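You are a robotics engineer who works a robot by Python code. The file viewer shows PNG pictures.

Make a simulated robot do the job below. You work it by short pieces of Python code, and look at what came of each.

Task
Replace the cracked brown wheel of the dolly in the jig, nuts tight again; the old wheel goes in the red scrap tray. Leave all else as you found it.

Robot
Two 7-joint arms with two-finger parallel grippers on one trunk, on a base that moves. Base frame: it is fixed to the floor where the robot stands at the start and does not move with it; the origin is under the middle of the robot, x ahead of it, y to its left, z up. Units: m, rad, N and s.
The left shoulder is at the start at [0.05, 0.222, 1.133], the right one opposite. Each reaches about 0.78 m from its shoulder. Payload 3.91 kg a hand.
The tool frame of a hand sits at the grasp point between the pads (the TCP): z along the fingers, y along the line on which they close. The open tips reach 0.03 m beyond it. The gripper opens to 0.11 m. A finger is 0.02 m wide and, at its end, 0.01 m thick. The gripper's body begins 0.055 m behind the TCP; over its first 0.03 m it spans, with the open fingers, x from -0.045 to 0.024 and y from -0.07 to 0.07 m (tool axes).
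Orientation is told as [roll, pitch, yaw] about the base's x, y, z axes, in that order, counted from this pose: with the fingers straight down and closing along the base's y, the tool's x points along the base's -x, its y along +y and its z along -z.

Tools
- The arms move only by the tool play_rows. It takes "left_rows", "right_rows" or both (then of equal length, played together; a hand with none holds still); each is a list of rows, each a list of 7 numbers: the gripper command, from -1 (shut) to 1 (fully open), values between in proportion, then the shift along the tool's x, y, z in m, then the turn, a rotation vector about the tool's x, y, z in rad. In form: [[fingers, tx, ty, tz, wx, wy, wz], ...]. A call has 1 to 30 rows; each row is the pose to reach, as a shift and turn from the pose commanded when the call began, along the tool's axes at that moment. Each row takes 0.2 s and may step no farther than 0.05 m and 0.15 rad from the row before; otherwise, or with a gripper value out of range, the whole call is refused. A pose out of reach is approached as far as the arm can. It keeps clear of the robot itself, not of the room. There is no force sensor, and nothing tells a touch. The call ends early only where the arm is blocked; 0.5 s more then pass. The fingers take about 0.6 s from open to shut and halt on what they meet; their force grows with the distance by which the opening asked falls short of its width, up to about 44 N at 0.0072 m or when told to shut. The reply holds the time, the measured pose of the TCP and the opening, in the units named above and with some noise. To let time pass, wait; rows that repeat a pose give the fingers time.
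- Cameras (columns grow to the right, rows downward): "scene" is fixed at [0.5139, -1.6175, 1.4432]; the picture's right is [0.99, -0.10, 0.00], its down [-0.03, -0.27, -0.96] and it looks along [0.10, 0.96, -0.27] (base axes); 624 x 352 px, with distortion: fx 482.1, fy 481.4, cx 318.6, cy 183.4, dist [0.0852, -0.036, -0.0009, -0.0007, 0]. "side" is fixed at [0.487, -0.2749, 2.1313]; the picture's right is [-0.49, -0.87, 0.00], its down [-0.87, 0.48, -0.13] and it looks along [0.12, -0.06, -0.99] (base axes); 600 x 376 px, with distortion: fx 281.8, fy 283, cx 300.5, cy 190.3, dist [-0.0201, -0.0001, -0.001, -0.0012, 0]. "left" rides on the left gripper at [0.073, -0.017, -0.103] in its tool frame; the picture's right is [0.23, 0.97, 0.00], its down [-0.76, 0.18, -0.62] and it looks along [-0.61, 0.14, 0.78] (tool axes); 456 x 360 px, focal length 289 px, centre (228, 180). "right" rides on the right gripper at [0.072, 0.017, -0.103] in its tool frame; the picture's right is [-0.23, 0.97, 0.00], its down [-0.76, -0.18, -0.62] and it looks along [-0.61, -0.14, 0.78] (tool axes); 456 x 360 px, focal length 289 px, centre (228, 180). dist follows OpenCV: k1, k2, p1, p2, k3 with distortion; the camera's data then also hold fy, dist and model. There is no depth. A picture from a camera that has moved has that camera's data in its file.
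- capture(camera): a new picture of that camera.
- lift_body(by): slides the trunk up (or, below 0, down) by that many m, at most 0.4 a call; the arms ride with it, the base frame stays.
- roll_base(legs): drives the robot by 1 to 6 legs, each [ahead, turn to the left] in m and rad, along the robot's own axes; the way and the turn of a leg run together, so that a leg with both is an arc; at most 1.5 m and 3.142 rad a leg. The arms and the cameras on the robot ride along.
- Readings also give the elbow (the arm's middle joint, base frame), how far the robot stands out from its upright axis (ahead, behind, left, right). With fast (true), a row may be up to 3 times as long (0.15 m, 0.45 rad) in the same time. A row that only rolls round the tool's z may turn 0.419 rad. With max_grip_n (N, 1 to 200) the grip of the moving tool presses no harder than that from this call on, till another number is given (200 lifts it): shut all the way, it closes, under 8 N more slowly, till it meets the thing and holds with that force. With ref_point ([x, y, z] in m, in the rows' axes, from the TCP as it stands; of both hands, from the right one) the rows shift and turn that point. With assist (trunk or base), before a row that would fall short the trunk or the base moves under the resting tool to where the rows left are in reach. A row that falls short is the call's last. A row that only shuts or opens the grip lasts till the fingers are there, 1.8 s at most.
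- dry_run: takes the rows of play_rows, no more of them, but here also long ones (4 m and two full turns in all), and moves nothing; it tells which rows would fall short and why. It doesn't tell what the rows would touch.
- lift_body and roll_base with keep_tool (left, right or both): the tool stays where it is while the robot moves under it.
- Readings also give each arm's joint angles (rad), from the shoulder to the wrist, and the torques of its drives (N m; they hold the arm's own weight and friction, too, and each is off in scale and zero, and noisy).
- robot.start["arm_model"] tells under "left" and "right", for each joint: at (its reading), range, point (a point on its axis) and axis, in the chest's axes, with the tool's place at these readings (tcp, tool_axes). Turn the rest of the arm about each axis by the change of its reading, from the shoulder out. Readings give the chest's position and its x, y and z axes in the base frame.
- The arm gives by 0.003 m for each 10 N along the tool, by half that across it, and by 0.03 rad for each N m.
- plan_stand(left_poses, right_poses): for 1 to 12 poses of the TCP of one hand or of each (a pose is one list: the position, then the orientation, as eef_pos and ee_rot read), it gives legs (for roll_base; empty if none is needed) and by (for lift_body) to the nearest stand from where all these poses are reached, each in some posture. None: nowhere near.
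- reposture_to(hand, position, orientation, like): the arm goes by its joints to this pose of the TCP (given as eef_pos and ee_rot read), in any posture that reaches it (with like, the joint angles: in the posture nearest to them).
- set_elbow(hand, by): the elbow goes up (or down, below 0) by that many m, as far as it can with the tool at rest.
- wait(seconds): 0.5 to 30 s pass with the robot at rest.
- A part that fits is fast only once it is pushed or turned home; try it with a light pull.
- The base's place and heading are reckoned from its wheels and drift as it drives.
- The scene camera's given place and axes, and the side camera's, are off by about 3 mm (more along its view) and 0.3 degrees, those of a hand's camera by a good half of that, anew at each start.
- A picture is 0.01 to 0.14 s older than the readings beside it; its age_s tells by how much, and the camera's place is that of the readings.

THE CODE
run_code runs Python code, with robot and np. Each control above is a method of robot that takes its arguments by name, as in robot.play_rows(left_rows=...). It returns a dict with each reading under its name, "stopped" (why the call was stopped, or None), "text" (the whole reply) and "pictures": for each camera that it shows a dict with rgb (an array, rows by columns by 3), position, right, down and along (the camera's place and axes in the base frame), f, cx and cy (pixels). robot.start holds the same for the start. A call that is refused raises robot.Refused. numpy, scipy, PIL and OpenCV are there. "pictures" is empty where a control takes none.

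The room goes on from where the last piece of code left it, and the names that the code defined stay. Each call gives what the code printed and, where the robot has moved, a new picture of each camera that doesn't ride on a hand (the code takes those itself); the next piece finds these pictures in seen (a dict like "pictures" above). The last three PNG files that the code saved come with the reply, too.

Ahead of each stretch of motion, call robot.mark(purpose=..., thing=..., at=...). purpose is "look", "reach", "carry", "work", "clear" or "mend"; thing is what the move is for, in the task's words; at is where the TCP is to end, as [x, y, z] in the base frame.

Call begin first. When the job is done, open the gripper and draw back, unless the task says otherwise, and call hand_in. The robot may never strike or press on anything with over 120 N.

Request:
begin()

```text
The code runs in /workdir/runs/start0.
t: 0.0
left_eef_pos: [0.4654, 0.0867, 1.1554]
left_ee_rot: [0.001, -0.001, 0.002]
left_finger_gap: 0.1103
left_joint angles: [2.053, 0.368, -1.585, 1.328, -1.164, 1.827, -2.131]
left_joint torques: [15.47, -0.41, 5.2, -1.76, 0.19, 0.02, -0.14]
left_elbow: [0.3021, 0.3114, 1.2652]
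right_eef_pos: [0.3451, -0.3119, 1.1096]
right_ee_rot: [0.0, -0.001, -0.001]
right_finger_gap: 0.1101
right_joint angles: [-0.168, 2.182, 0.436, 1.998, -0.934, 1.51, -2.545]
right_joint torques: [5.92, 6.13, 4.52, -2.96, 0.03, 0.02, 0.01]
right_elbow: [0.0963, -0.4615, 1.3049]
trunk travel left (down, up): [-0.375, 0.107]
robot x, y, heading: [0.0008, -0.0002, 0.006]
stands out: [0.512, 0.293, 0.373, 0.536]
chest position: [0.0002, -0.0, 1.132]
chest axes: [[1.0, 0.0, 0.0], [0.0, 1.0, 0.0], [0.0, 0.0, 1.0]]
at 0 s; pictures: scene, side
```

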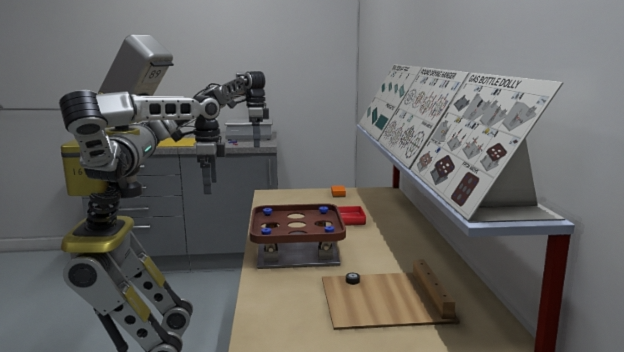

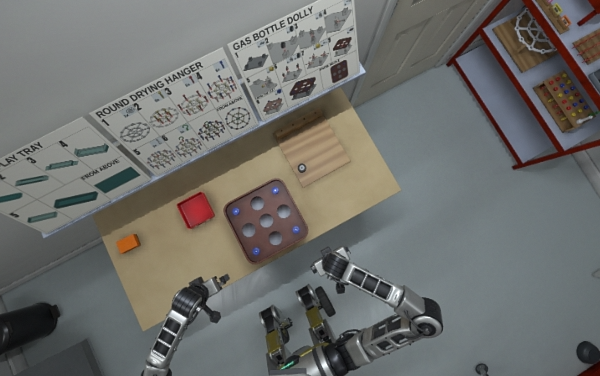

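```python
from PIL import Image
import cv2
print(robot.start.keys())
for k,v in robot.start['pictures'].items():
    print(k,{a:(b if a!='rgb' else b.shape) for a,b in v.items()})
print(robot.start['arm_model'])
def crop(p,box,s,name):
    im=Image.fromarray(p['rgb']).crop(box); im=im.resize((im.width*s,im.height*s),Image.BICUBIC); im.save(name)
P=robot.start['pictures']
crop(P['scene'],(230,170,470,340),5,'a.png')
crop(P['scene'],(410,55,580,230),6,'b.png')
crop(P['side'],(160,100,370,280),5,'c.png')
```

```text
dict_keys(['stopped', 'text', 't', 'left_eef_pos', 'left_ee_rot', 'left_finger_gap', 'left_joint angles', 'left_joint torques', 'left_elbow', 'right_eef_pos', 'right_ee_rot', 'right_finger_gap', 'right_joint angles', 'right_joint torques', 'right_elbow', 'trunk travel left (down, up)', 'robot x, y, heading', 'stands out', 'chest position', 'chest axes', 'pictures', 'arm_model'])
scene {'position': array([ 0.5139, -1.6175,  1.4432]), 'right': array([ 0.9947, -0.1032,  0.    ]), 'down': array([-0.0276, -0.2663, -0.9635]), 'along': array([ 0.0994,  0.9583, -0.2678]), 'f': 482.1, 'cx': 318.6, 'cy': 183.4, 'fy': 481.4, 'dist': array([ 0.0852, -0.036 , -0.0009, -0.0007,  0.    ]), 'model': 'radial', 'age_s': 0.045, 'rgb': (352, 624, 3)}
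right {'position': array([ 0.2727, -0.2957,  1.2133]), 'right': array([2.277e-01, 9.738e-01, 1.000e-04]), 'down': array([ 0.7605, -0.1779,  0.6246]), 'along': array([ 0.6082, -0.1421, -0.7809]), 'f': 289.1, 'cx': 228.0, 'cy': 180.0, 'age_s': 0.022, 'rgb': (360, 456, 3)}
left {'position': array([0.3918, 0.0701, 1.2589]), 'right': array([-0.2282,  0.9737, -0.001 ]), 'down': array([0.7603, 0.1788, 0.6246]), 'along': array([ 0.6083,  0.1418, -0.781 ]), 'f': 289.1, 'cx': 228.0, 'cy': 180.0, 'age_s': 0.039, 'rgb': (360, 456, 3)}
side {'position': array([ 0.487 , -0.2749,  2.1313]), 'right': array([-0.4876, -0.8731,  0.    ]), 'down': array([-0.8654,  0.4833, -0.1325]), 'along': array([ 0.1157, -0.0646, -0.9912]), 'f': 281.8, 'cx': 300.5, 'cy': 190.3, 'fy': 283.0, 'dist': array([-0.0201, -0.0001, -0.001 , -0.0012,  0.    ]), 'model': 'radial', 'age_s': 0.035, 'rgb': (376, 600, 3)}
{'left': {'at': [2.05268, 0.36861, -1.58406, 1.32837, -1.16483, 1.82753, -2.13052], 'range': [[-1.15192, 2.96706], [-0.40143, 2.56563], [-2.56563, 2.56563], [0.03491, 2.51327], [-2.86234, 2.86234], [-2.00713, 2.00713], [-3.00197, 3.00197]], 'point': [[0.05, 0.1578, 0.0], [0.05, 0.2222, 0.0], [0.1238, 0.2544, 0.0386], [0.3025, 0.3108, 0.1318], [0.3644, 0.2468, 0.1629], [0.4651, 0.0864, 0.2127], [0.4652, 0.0864, 0.1577]], 'axis': [[0.0, -1.0, 0.0], [-0.4635, 0.0, 0.8861], [-0.8266, -0.3602, -0.4324], [0.4592, 0.0124, -0.8882], [-0.5143, 0.819, -0.2545], [0.8468, 0.532, 0.0006], [-0.0008, 0.0002, 1.0]], 'slides': [False, False, False, False, False, False, False], 'tcp': [0.4653, 0.0864, 0.0227], 'tool_axes': [[-1.0, -0.0012, -0.0008], [-0.0012, 1.0, -0.0002], [0.0008, -0.0002, -1.0]]}, 'right': {'at': [-0.16685, 2.18096, 0.43668, 1.9984, -0.93393, 1.51023, -2.54521], 'range': [[-1.15192, 2.96706], [-0.40143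, 2.56563], [-2.56563, 2.56563], [0.03491, 2.51327], [-2.86234, 2.86234], [-2.00713, 2.00713], [-3.00197, 3.00197]], 'point': [[0.05, -0.1578, 0.0], [0.05, -0.2222, 0.0], [0.0585, -0.2954, 0.0504], [0.0973, -0.4613, 0.172], [0.1831, -0.4225, 0.1783], [0.3449, -0.3128, 0.1665], [0.3449, -0.3128, 0.1115]], 'axis': [[0.0, -1.0, 0.0], [-0.9861, 0.0, 0.1661], [0.0952, -0.8195, 0.5651], [-0.2938, 0.5192, 0.8025], [0.826, 0.5604, -0.0602], [-0.5614, 0.8275, 0.0], [0.0003, 0.0002, -1.0]], 'slides': [False, False, False, False, False, False, False], 'tcp': [0.3449, -0.3128, -0.0235], 'tool_axes': [[-1.0, 0.0003, -0.0003], [0.0003, 1.0, 0.0002], [0.0003, 0.0002, -1.0]]}}
at 0 s; pictures: a.png, b.png, c.png
```

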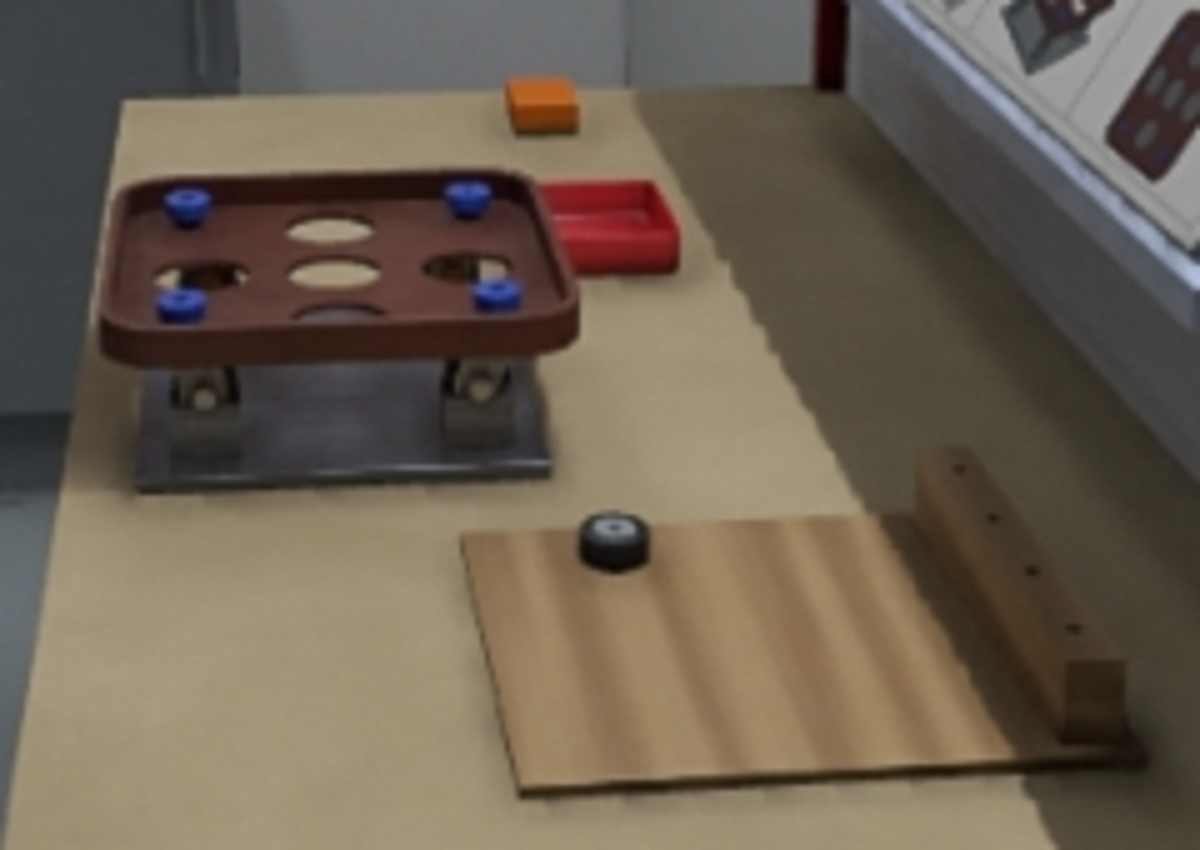

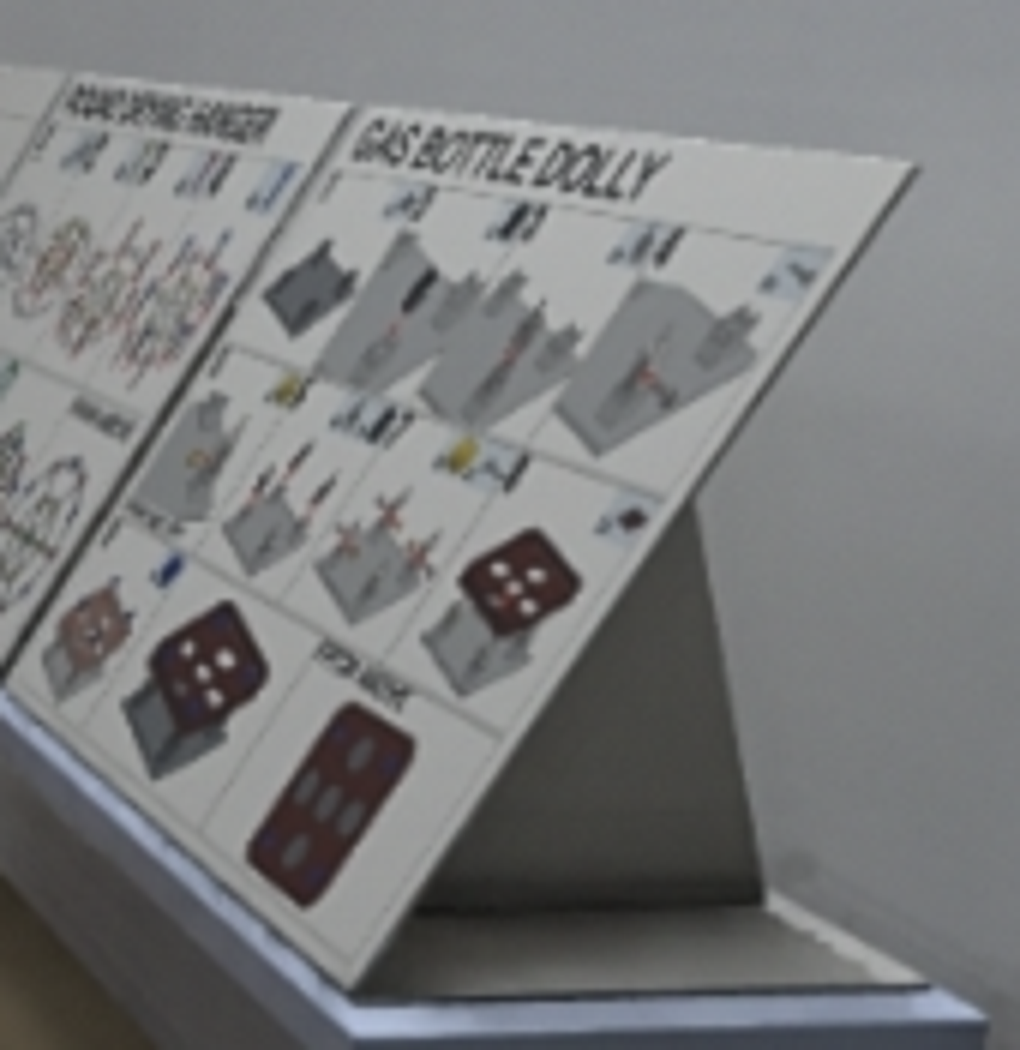

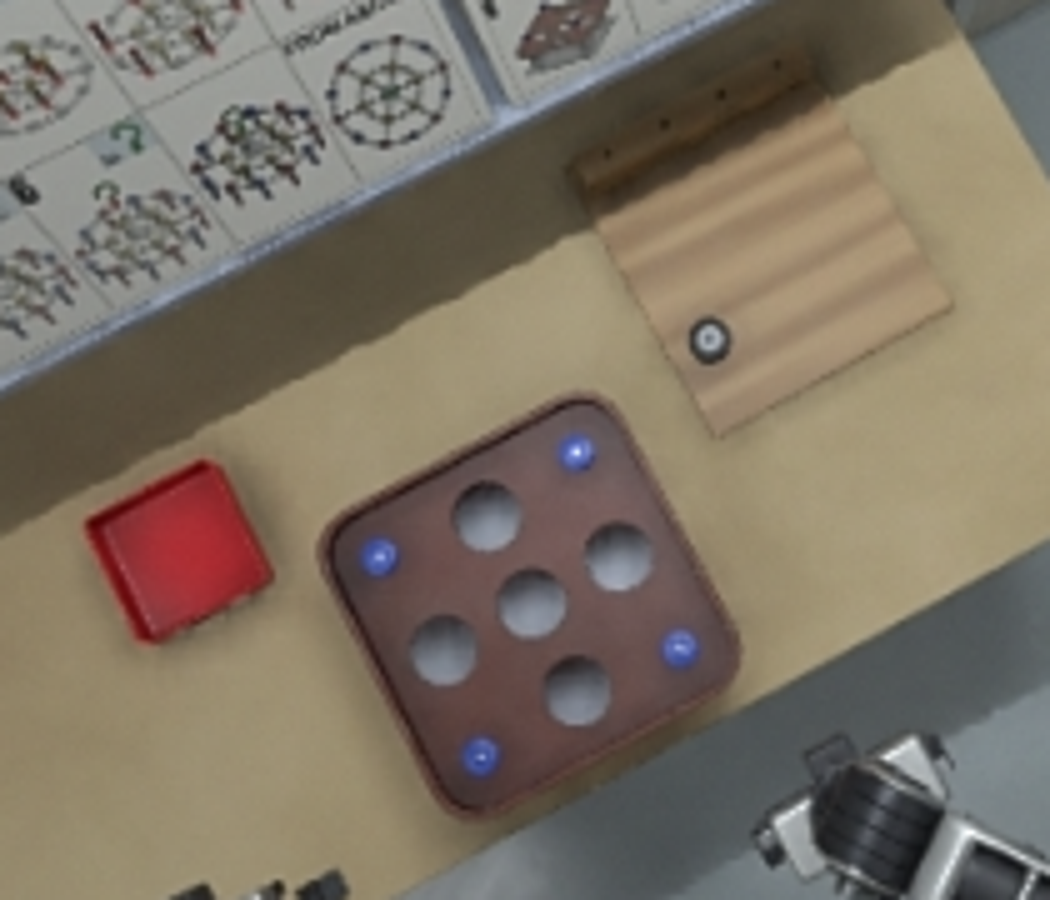

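```python
def avg(cam,n=8):
    ps=[robot.capture(camera=cam)['pictures'][cam] for i in range(n)]
    p=dict(ps[-1]); p['rgb']=np.mean([q['rgb'].astype(float) for q in ps],0).round().astype(np.uint8)
    return p
S=avg('side'); C=avg('scene'); L=avg('left',4); R=avg('right',4)
crop(S,(220,0,375,125),8,'a.png')
Image.fromarray(np.hstack([L['rgb'],R['rgb']])).resize((456*4,720),Image.BICUBIC).save('b.png')
crop(C,(240,195,360,275),10,'c.png')
```

```text
at 0 s; pictures: a.png, b.png, c.png
```

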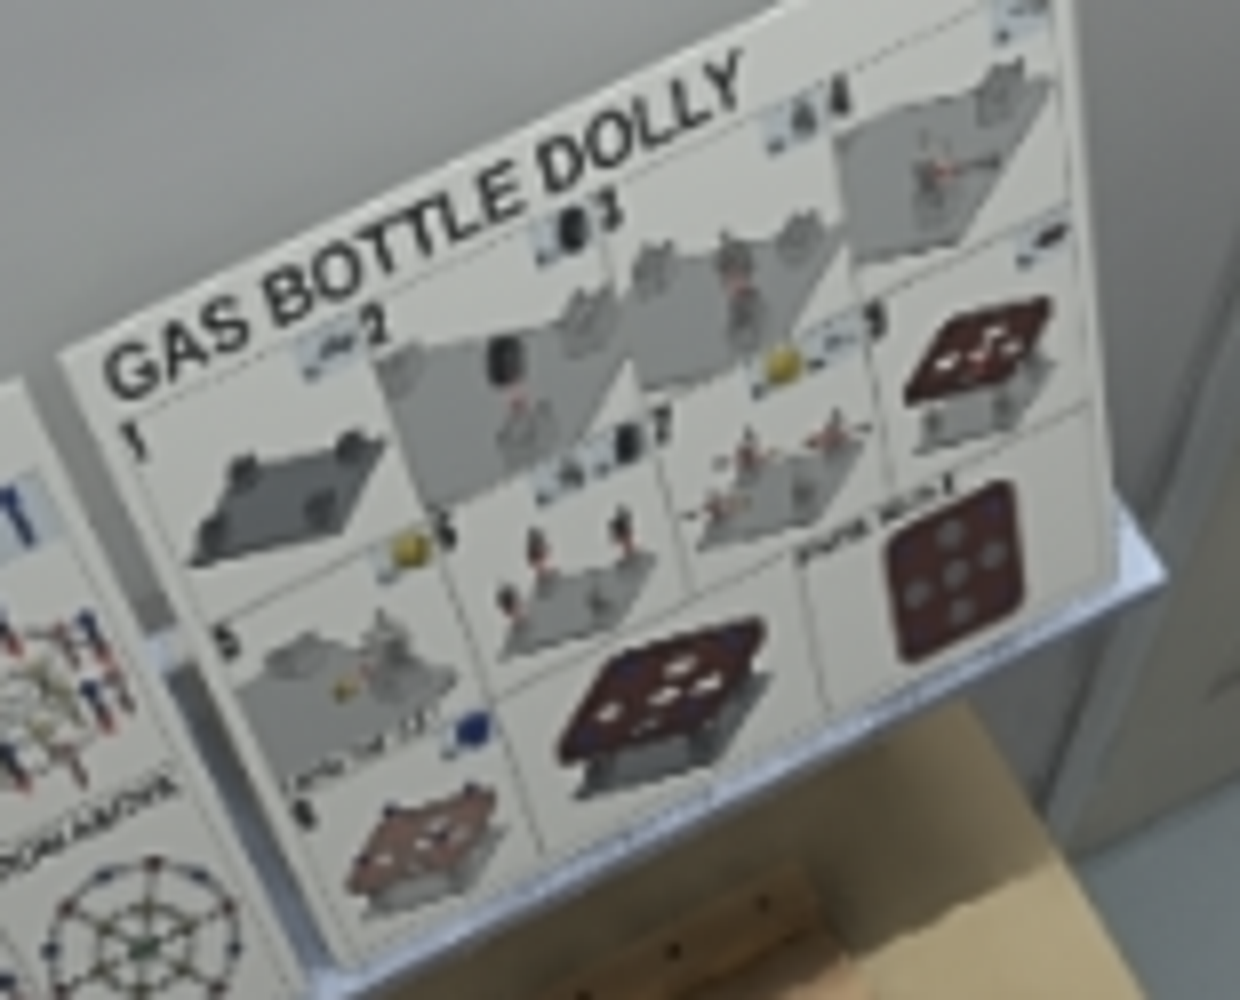

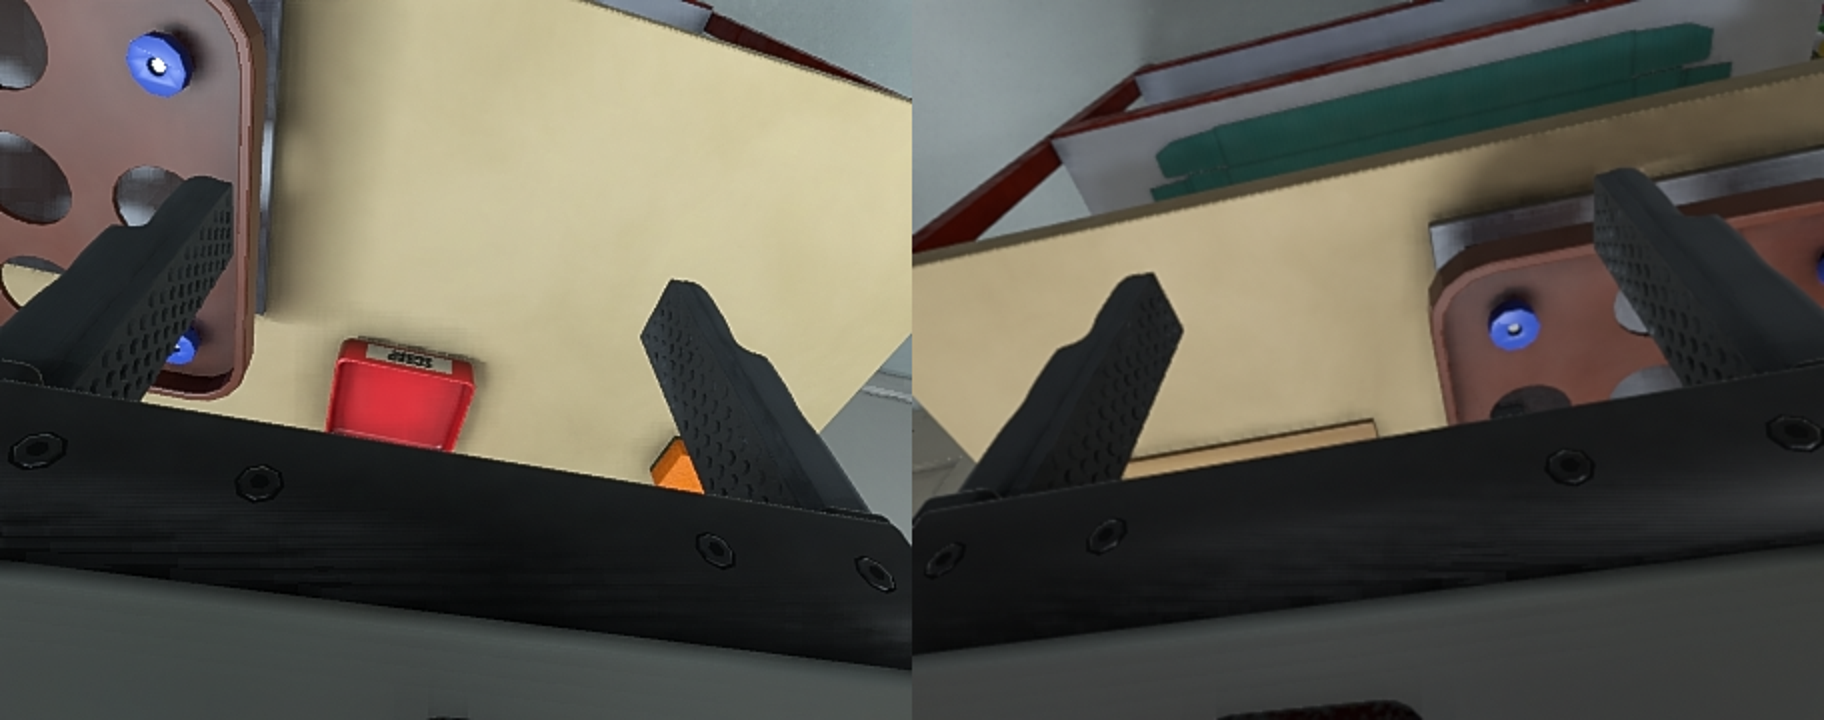

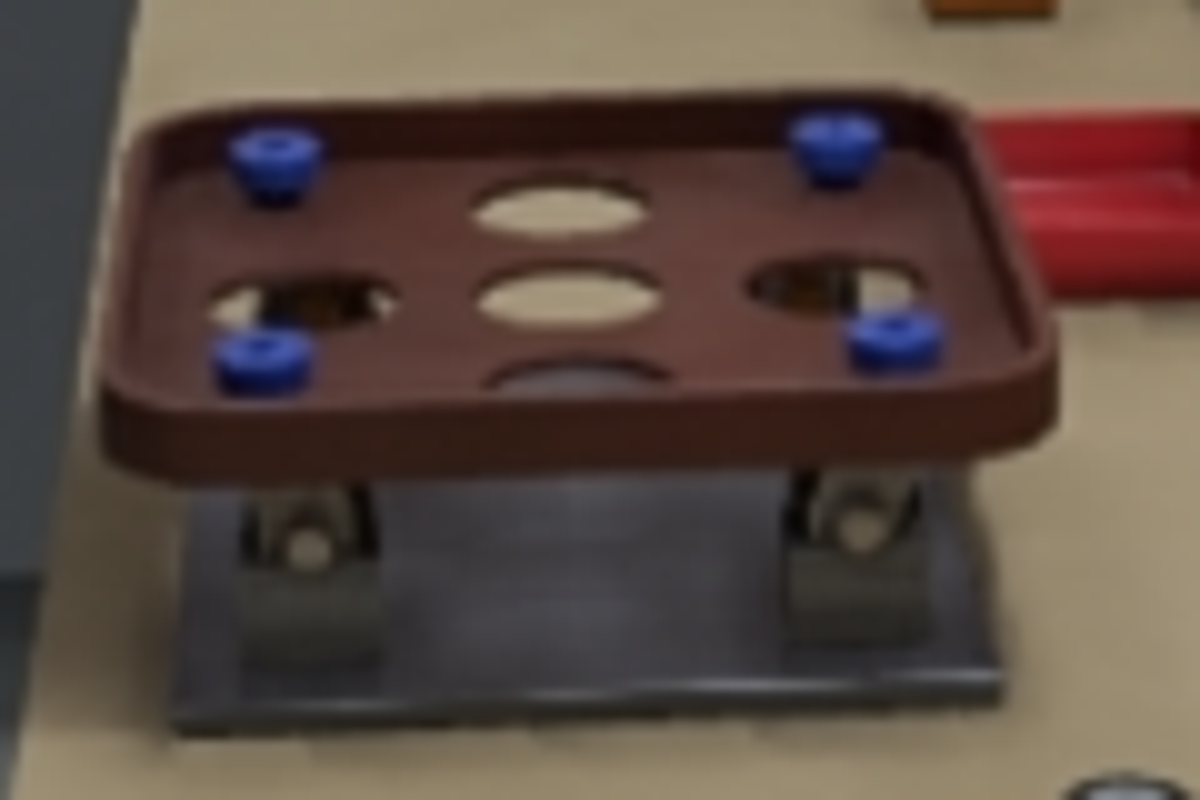

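```python
from scipy.spatial.transform import Rotation as Rot
np.set_printoptions(precision=4,suppress=True,linewidth=150)
def Kd(p):
    return np.array([[p['f'],0,p['cx']],[0,p.get('fy',p['f']),p['cy']],[0,0,1.]]), np.array(p.get('dist',np.zeros(5)),float)
def CR(p):
    M=np.array([p['right'],p['down'],p['along']]).T
    u,s,vt=np.linalg.svd(M); return u@vt
def ray(p,uv):
    K,d=Kd(p); n=cv2.undistortPoints(np.array([[uv]],float),K,d)[0,0]
    v=CR(p)@np.array([n[0],n[1],1]); return np.array(p['position']),v/np.linalg.norm(v)
def proj(p,X):
    K,d=Kd(p); X=np.atleast_2d(X); Xc=(X-p['position'])@CR(p)
    return cv2.projectPoints(Xc.reshape(-1,1,3),np.zeros(3),np.zeros(3),K,d)[0].reshape(-1,2)
def tri(*obs):
    A=np.zeros((3,3));b=np.zeros(3);rs=[]
    for p,uv in obs:
        o,v=ray(p,uv);M=np.eye(3)-np.outer(v,v);A+=M;b+=M@o;rs.append((o,M))
    X=np.linalg.solve(A,b); return X,[round(float(np.linalg.norm(M@(X-o))),4) for o,M in rs]
def onz(p,uv,z):
    o,v=ray(p,uv); return o+v*(z-o[2])/v[2]
def onplane(p,uv,p0,n):
    o,v=ray(p,uv); return o+v*((np.array(p0)-o)@n)/(v@n)
def U(x,y,box,s): return ((x+0.5)/s+box[0]-0.5,(y+0.5)/s+box[1]-0.5)
bs=(160,100);bc=(240,195)
for nm,a,b in [('FL',(378,556),(836,132)),('FR',(576,452),(895,326)),('NL',(480,756),(276,146)),('NR',(679,649),(264,346))]:
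    print(nm,tri((S,U(*a,bs,5)),(C,U(*b,bc,10))))
bc2=(230,170)
print('wheel',tri((S,U(709,340,bs,5)),(C,U(614,527,bc2,5))))
print('board near-left',tri((S,U(719,435,bs,5)),(C,U(461,536,bc2,5))))
print('board near-right',tri((S,U(954,304,bs,5)),(C,U(520,790,bc2,5))))
print('table nl',tri((S,(142,331)),(C,U(123,100,bc2,5))))
print('hole c',tri((S,U(531,603,bs,5)),(C,U(568,292,bc,10))))
print('NL w hand',tri((S,U(480,756,bs,5)),(L,(78.5,32))))
print('NR w hand',tri((S,U(679,649,bs,5)),(R,(1514/2-456,328/2))))
crop(S,(210,165,320,275),10,'a.png')
g=(255*(C['rgb']/255.)**0.55).astype(np.uint8)
crop({'rgb':g},(245,195,355,275),12,'b.png')
```

```text
FL (array([ 0.6889, -0.0662,  0.9228]), [0.0015, 0.0015])
FR (array([ 0.685 , -0.2574,  0.9244]), [0.0018, 0.0018])
NL (array([ 0.4987, -0.0639,  0.9239]), [0.0021, 0.0021])
NR (array([ 0.495 , -0.2533,  0.9243]), [0.0022, 0.0022])
wheel (array([ 0.7305, -0.4148,  0.8411]), [0.002, 0.002])
board near-left (array([ 0.6498, -0.3806,  0.823 ]), [0.0015, 0.0015])
board near-right (array([ 0.6496, -0.6373,  0.8225]), [0.0009, 0.0009])
table nl (array([0.4358, 0.567 , 0.8114]), [0.0024, 0.0024])
hole c (array([ 0.5916, -0.1601,  0.9032]), [0.0017, 0.0017])
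NL w hand (array([ 0.4949, -0.0655,  0.9279]), [0.0019, 0.0019])
NR w hand (array([ 0.493 , -0.2545,  0.925 ]), [0.0011, 0.0011])
at 0 s; pictures: a.png, b.png
```

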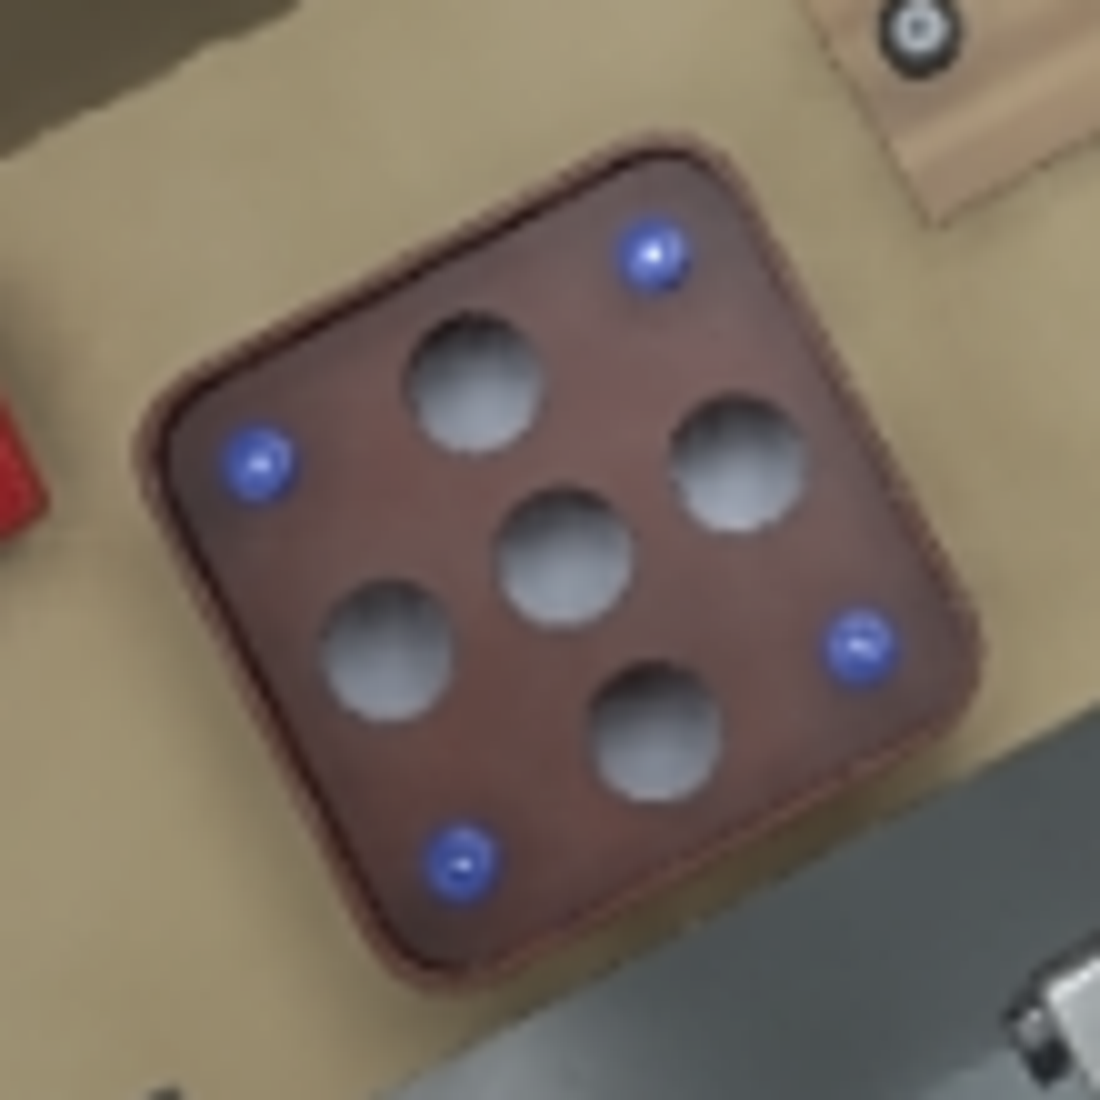

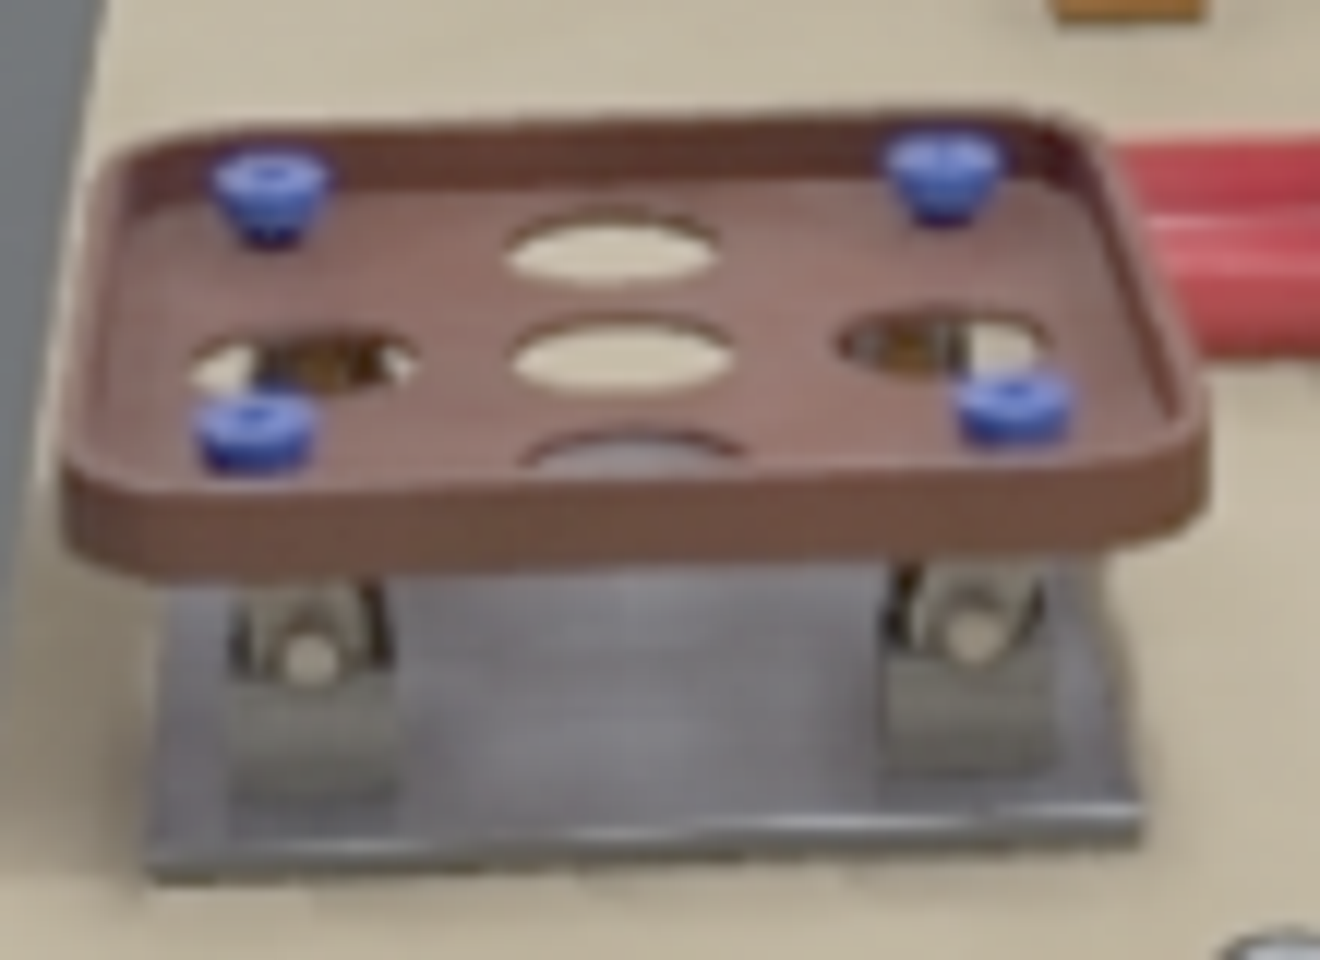

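```python
crop(S,(130,230,460,376),4,'a.png')
crop({'rgb':g},(40,160,300,352),4,'b.png')
print('tray corners',[onz(S,U(x,y,bs,5),0.85) for x,y in [(84,520),(210,459),(274,577),(145,645)]])
print('table',[onz(S,uv,0.815) for uv in [(142,331),(401,190),(345,88),(95,217)]])
print('orange',onz(S,(128,243),0.84))
D=[0,0,0]
lp=[[0.497,-0.065,0.92]+D,[0.687,-0.066,0.92]+D,[0.78,0.08,0.9]+D,[0.58,0.2,0.85]+D]
rp=[[0.495,-0.255,0.92]+D,[0.685,-0.257,0.92]+D,[0.73,-0.415,0.85]+D]
for a in [dict(left_poses=lp,right_poses=rp),dict(right_poses=rp+lp[:2]),dict(left_poses=lp)]:
    try:
        r=robot.plan_stand(**a); print(r['text'])
    except Exception as e: print(e)
```

```text
tray corners [array([0.8595, 0.1666, 0.85  ]), array([0.8533, 0.0405, 0.85  ]), array([0.7286, 0.0378, 0.85  ]), array([0.731 , 0.1677, 0.85  ])]
table [array([0.4336, 0.5647, 0.815 ]), array([ 0.4099, -0.7765,  0.815 ]), array([ 0.9782, -0.8026,  0.815 ]), array([1.0003, 0.5432, 0.815 ])]
orange [0.809  0.4421 0.84  ]
legs: None
by: None
legs: [[0.0, -1.107], [0.1677, 0.0], [0.0, 2.154]]
by: -0.1
legs: [[0.075, 0.0], [0.0, -1.047]]
by: 0.0
at 0 s; pictures: scene, side, a.png, b.png
```

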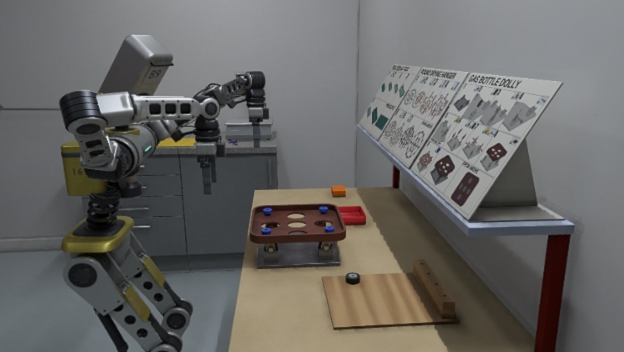

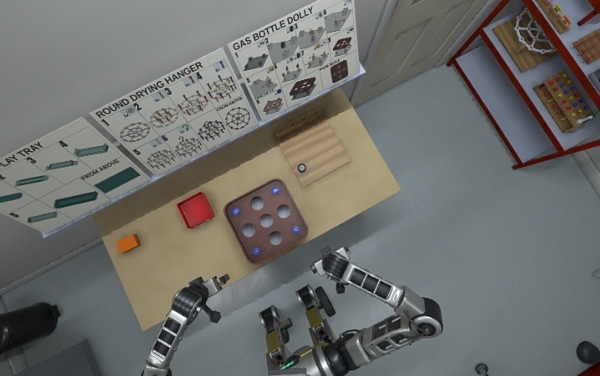

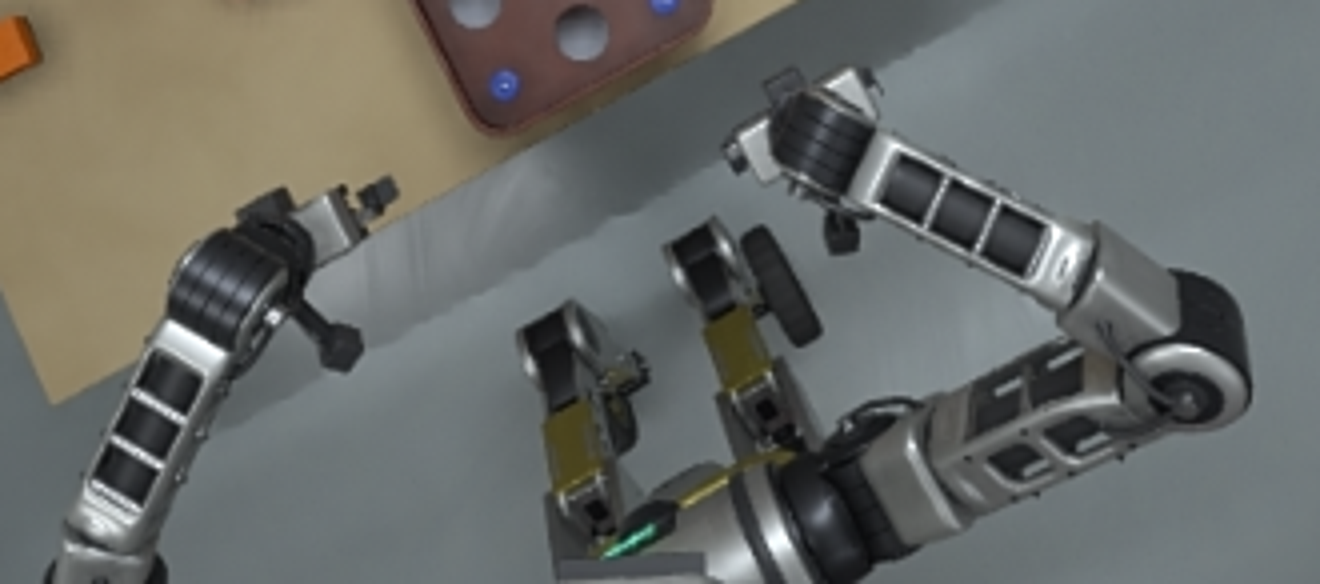

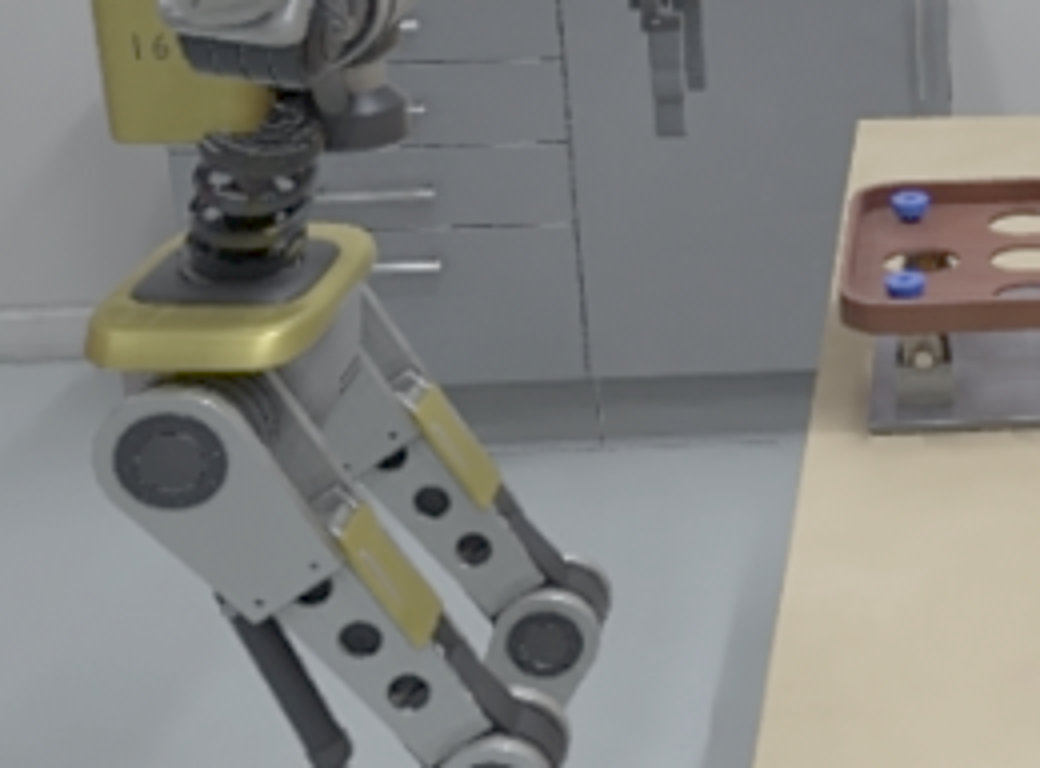

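```python
print('left knee',tri((C,(40+560/4,160+620/4)),(S,(130+552/4,230+345/4))))
print('knee front',onplane(C,(40+612/4,160+600/4),[0,0.15,0],np.array([0,1,0])),onplane(C,(40+600/4,160+640/4),[0,0.11,0],np.array([0,1,0])))
print('hip front',onplane(C,(40+372/4,160+255/4),[0,0.15,0],np.array([0,1,0])))
Image.fromarray(R['rgb'][:180]).resize((456*3,540),Image.BICUBIC).save('a.png')
for z in [0,0.1,0.2,0.3,0.4,0.5,0.6]:
    print(z,onz(R,(1142/2-456,66/2),z),onz(R,(1054/2-456,135/2),z),onz(R,(1500/2-456,0),z),onz(L,(710/2,10/2),z))
AM=robot.start['arm_model']
def fk(h,q,full=False):
    m=AM[h]; Rm=np.eye(3); t=np.zeros(3); pts=[];axs=[]
    for i in range(7):
        a=np.array(m['axis'][i]);a=a/np.linalg.norm(a);p=np.array(m['point'][i])
        pts.append(Rm@p+t);axs.append(Rm@a)
        Ri=Rot.from_rotvec(a*(q[i]-m['at'][i])).as_matrix()
        t=Rm@(p-Ri@p)+t; Rm=Rm@Ri
    P_=Rm@np.array(m['tcp'])+t; R_=Rm@np.array(m['tool_axes']).T
    return (P_,R_,np.array(pts),np.array(axs)) if full else (P_,R_)
for h in ['left','right']:
    pt=np.array(AM[h]['point']); print(h,np.linalg.norm(pt[3]-pt[1]),np.linalg.norm(pt[5]-pt[3]),np.linalg.norm(pt[5]-AM[h]['tcp']))
    q=np.array(AM[h]['at']); 
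    for e in [0.035,0.3,0.5,0.7,1.0]:
        q[3]=e; _,_,pp,_=fk(h,q,True); print(e,np.linalg.norm(pp[5]-pp[1]))
```

```text
left knee (array([0.1445, 0.1336, 0.4338]), [0.0051, 0.0051])
knee front [0.1972 0.15   0.4421] [0.1905 0.11   0.4225]
hip front [0.0048 0.15   0.8133]
0 [ 0.4191 -0.7731  0.    ] [ 0.4962 -1.0086  0.    ] [ 0.4664 -0.0977  0.    ] [0.4437 0.5709 0.    ]
0.1 [ 0.407  -0.7338  0.1   ] [ 0.4778 -0.9498  0.1   ] [ 0.4504 -0.114   0.1   ] [0.4396 0.5311 0.1   ]
0.2 [ 0.395  -0.6944  0.2   ] [ 0.4594 -0.8911  0.2   ] [ 0.4344 -0.1303  0.2   ] [0.4355 0.4913 0.2   ]
0.3 [ 0.3829 -0.6551  0.3   ] [ 0.4409 -0.8323  0.3   ] [ 0.4185 -0.1466  0.3   ] [0.4314 0.4516 0.3   ]
0.4 [ 0.3708 -0.6157  0.4   ] [ 0.4225 -0.7736  0.4   ] [ 0.4025 -0.163   0.4   ] [0.4272 0.4118 0.4   ]
0.5 [ 0.3588 -0.5764  0.5   ] [ 0.4041 -0.7148  0.5   ] [ 0.3866 -0.1793  0.5   ] [0.4231 0.372  0.5   ]
0.6 [ 0.3467 -0.537   0.6   ] [ 0.3857 -0.656   0.6   ] [ 0.3706 -0.1956  0.6   ] [0.419  0.3322 0.6   ]
left 0.2982908815233882 0.28868482814308066 0.19000010526312874
0.035 0.5862234400599589
0.3 0.5850106651663493
0.5 0.5772985290872339
0.7 0.5638198727197246
1.0 0.5330999847407321
right 0.2983120849043833 0.2887702547008607 0.19
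0.035 0.5863296956779984
0.3 0.585117309338422
0.5 0.5774042028629429
0.7 0.563923497947406
1.0 0.5331985594113275
at 0 s; pictures: a.png
```

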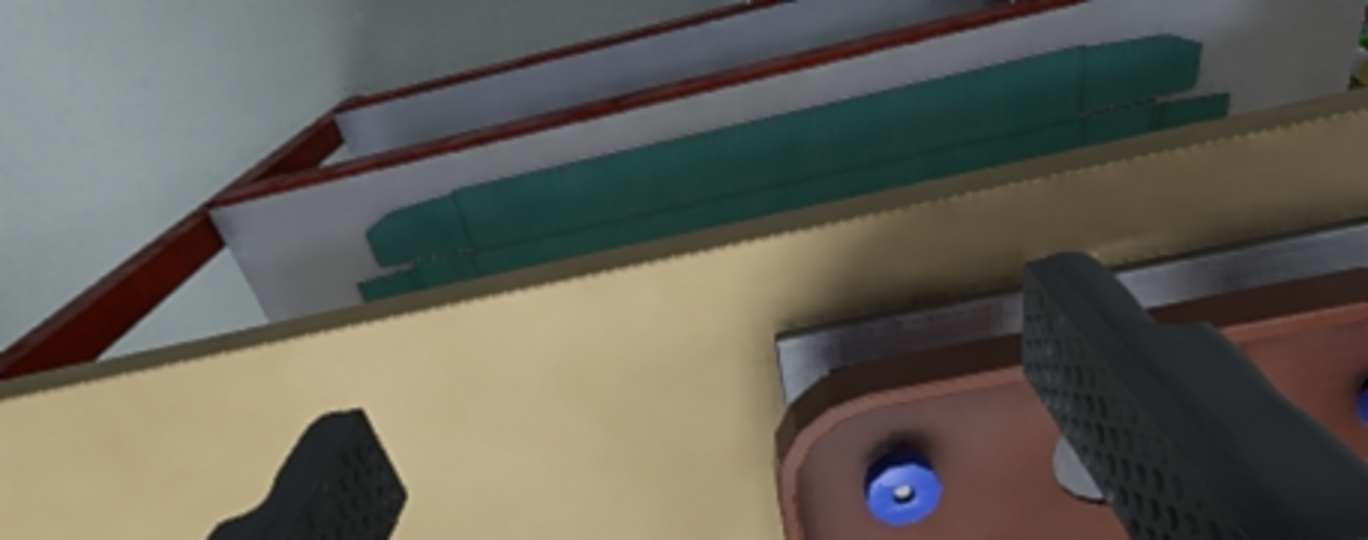

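```python
r=robot.capture(camera='left'); print(r['text']); print(r.keys())
rs=[robot.capture(camera='left') for i in range(15)]
for k in ['left_eef_pos','left_ee_rot','left_finger_gap','left_joint angles','left_joint torques','chest position','robot x, y, heading']:
    if k in rs[0]:
        a=np.array([x[k] for x in rs]); print(k,a.mean(0),a.std(0))
print(np.array([x['pictures']['left']['position'] for x in rs]).std(0))
R0=np.diag([-1.,1,-1])
def RPY(r,p,y): return Rot.from_euler('xyz',[r,p,y]).as_matrix()@R0
def torpy(M): return Rot.from_matrix(M@R0.T).as_euler('xyz')
print(robot.dry_run(left_rows=[[1,0,0,0,0,0,-0.4*i] for i in range(1,14)])['text'])
print(robot.dry_run(left_rows=[[1,0,0,0,0,0,0.4*i] for i in range(1,6)])['text'])
```

```text
taken
dict_keys(['stopped', 'text', 'taken', 'pictures'])
[0. 0. 0.]
every row is in reach
left hand would fall short: row 3, 4, 5 (row 3: joint 6, 7 at its end (1 is at the shoulder); short by 0.002 m and 0.262 rad; another posture of the arm reaches the last pose; with assist the robot looks for a place from which the rows are in reach)
at 0 s; pictures: scene, side
```

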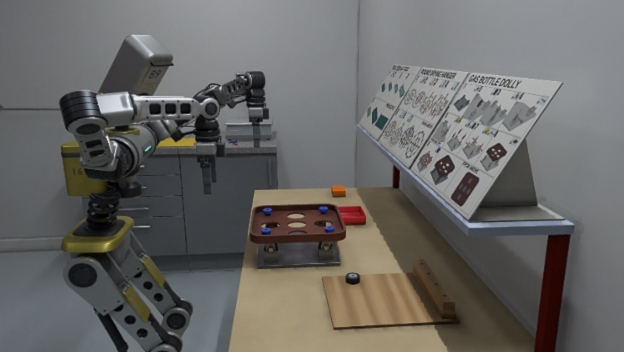

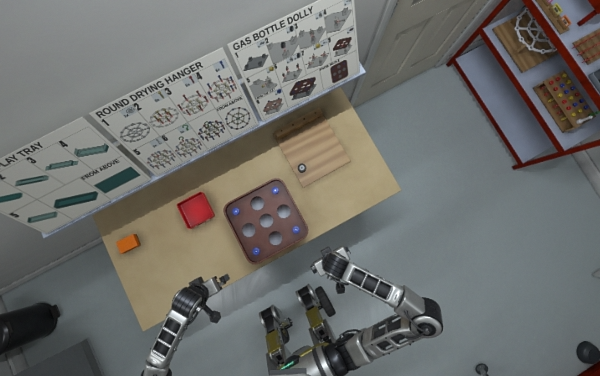

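```python
L0,R0pic=L,R
robot.mark(purpose='reach',thing='the dolly in the jig',at=[0.645,0.087,1.155])
r=robot.roll_base(legs=[[0.18,0.0]]); print(r['text'])
last=r
L=avg('left',3); R=avg('right',3)
Image.fromarray(np.hstack([L['rgb'],R['rgb']])).resize((456*4,720),Image.BICUBIC).save('b.png')
```

```text
t: 5.9
left_eef_pos: [0.5941, 0.0865, 1.1564]
left_ee_rot: [0.001, -0.001, 0.0]
left_finger_gap: 0.1103
left_joint angles: [2.053, 0.368, -1.585, 1.328, -1.164, 1.827, -2.131]
left_joint torques: [15.88, -0.22, 5.48, -1.55, 0.14, -0.05, -0.11]
left_elbow: [0.433, 0.312, 1.2634]
right_eef_pos: [0.4728, -0.3128, 1.1109]
right_ee_rot: [0.0, -0.001, -0.001]
right_finger_gap: 0.1101
right_joint angles: [-0.168, 2.182, 0.436, 1.998, -0.934, 1.51, -2.545]
right_joint torques: [5.92, 6.04, 4.47, -3.0, 0.06, 0.01, 0.01]
right_elbow: [0.2268, -0.4617, 1.3059]
trunk travel left (down, up): [-0.375, 0.107]
robot x, y, heading: [0.1289, 0.0012, 0.002]
stands out: [0.512, 0.293, 0.373, 0.536]
chest position: [0.1282, 0.0018, 1.132]
chest axes: [[1.0, -0.0005, 0.0], [0.0005, 1.0, 0.0], [0.0, 0.0, 1.0]]
stopped in leg 1: the robot was blocked (the scanner: something stands in the base's way); the commanded pose is now the measured one
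at 6 s; pictures: scene, side, b.png
```

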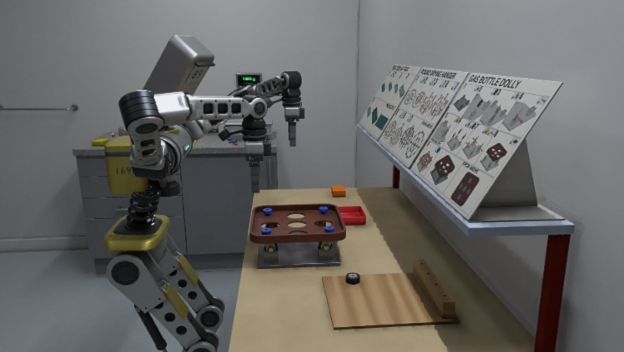

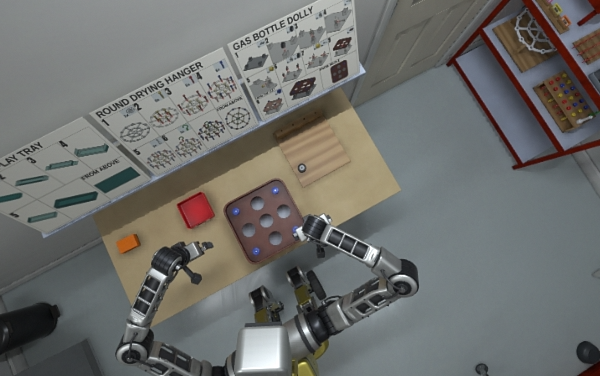

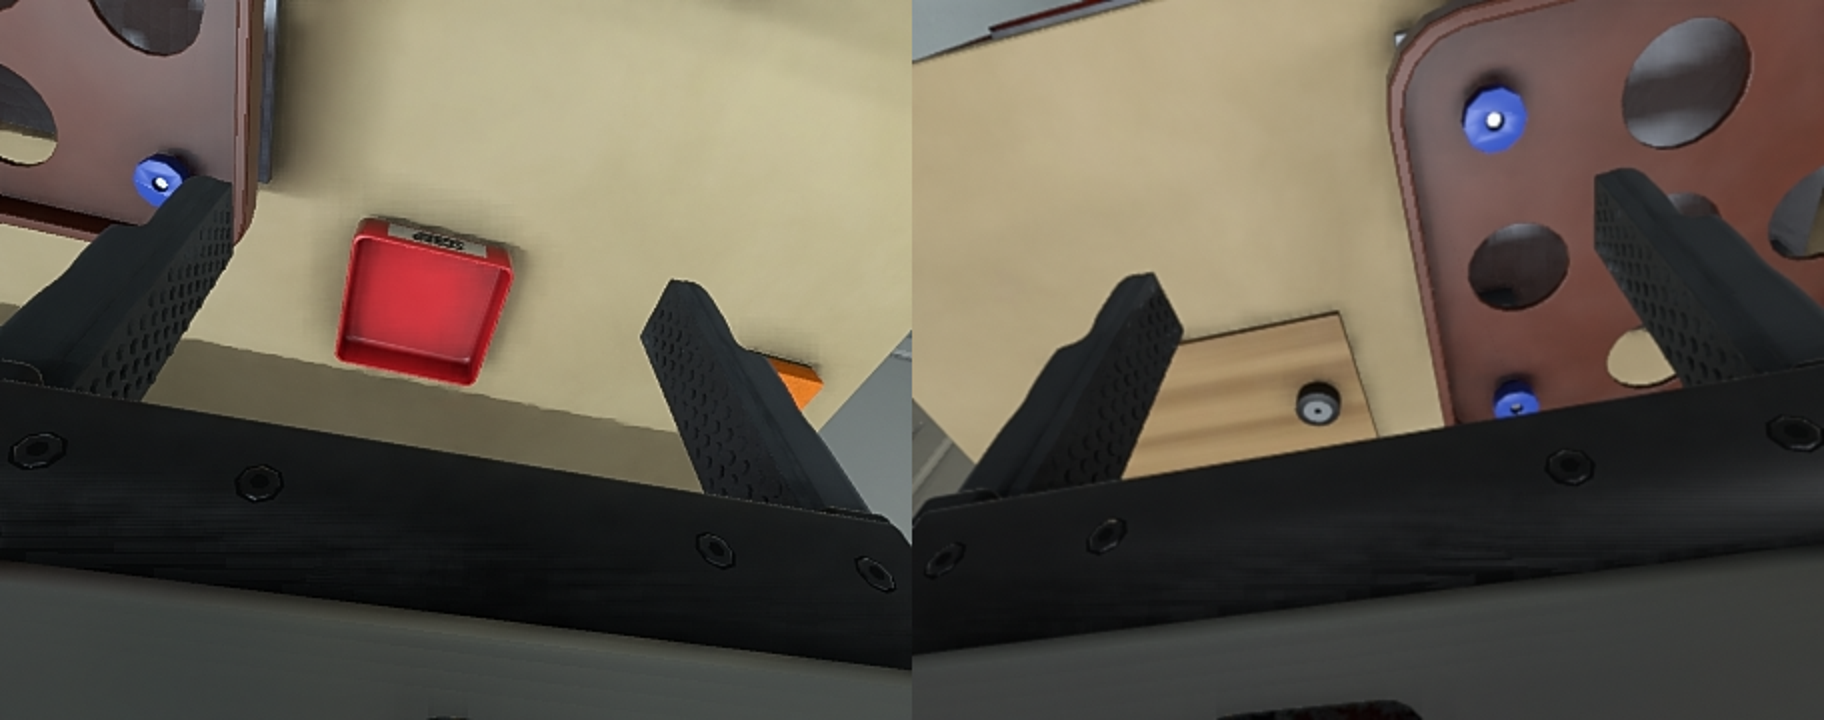

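```python
L1,R1=L,R
def multi(items,name,cols=None):
    ims=[Image.fromarray(p['rgb']).crop(b).resize(((b[2]-b[0])*s,(b[3]-b[1])*s),Image.BICUBIC) for p,b,s in items]
    W=sum(i.width for i in ims);H=max(i.height for i in ims);o=Image.new('RGB',(W,H));x=0
    for i in ims:o.paste(i,(x,0));x+=i.width
    o.save(name)
multi([(R1,(266,30,316,85),10),(L0,(55,5,105,60),10),(R0pic,(276,135,326,190),10)],'a.png')
multi([(R1,(180,180,230,225),12),(R1,(270,100,345,165),10)],'b.png')
print(tri((R1,(291,60.5)),(R0pic,(301,164))))
print(tri((R1,(203,205)),(S,U(709,340,bs,5))))
print(onz(R1,(291,60.5),0.924),onz(L0,(78.5,32),0.924),onz(L1,(80.3,91),0.924),onz(R1,(302,203.5),0.924))
```

```text
(array([ 0.4957, -0.2554,  0.9217]), [0.0003, 0.0003])
(array([ 0.7265, -0.4153,  0.8491]), [0.0017, 0.0017])
[ 0.4949 -0.2561  0.924 ] [ 0.4944 -0.0679  0.924 ] [ 0.6867 -0.0699  0.924 ] [ 0.6872 -0.2595  0.924 ]
at 6 s; pictures: a.png, b.png
```

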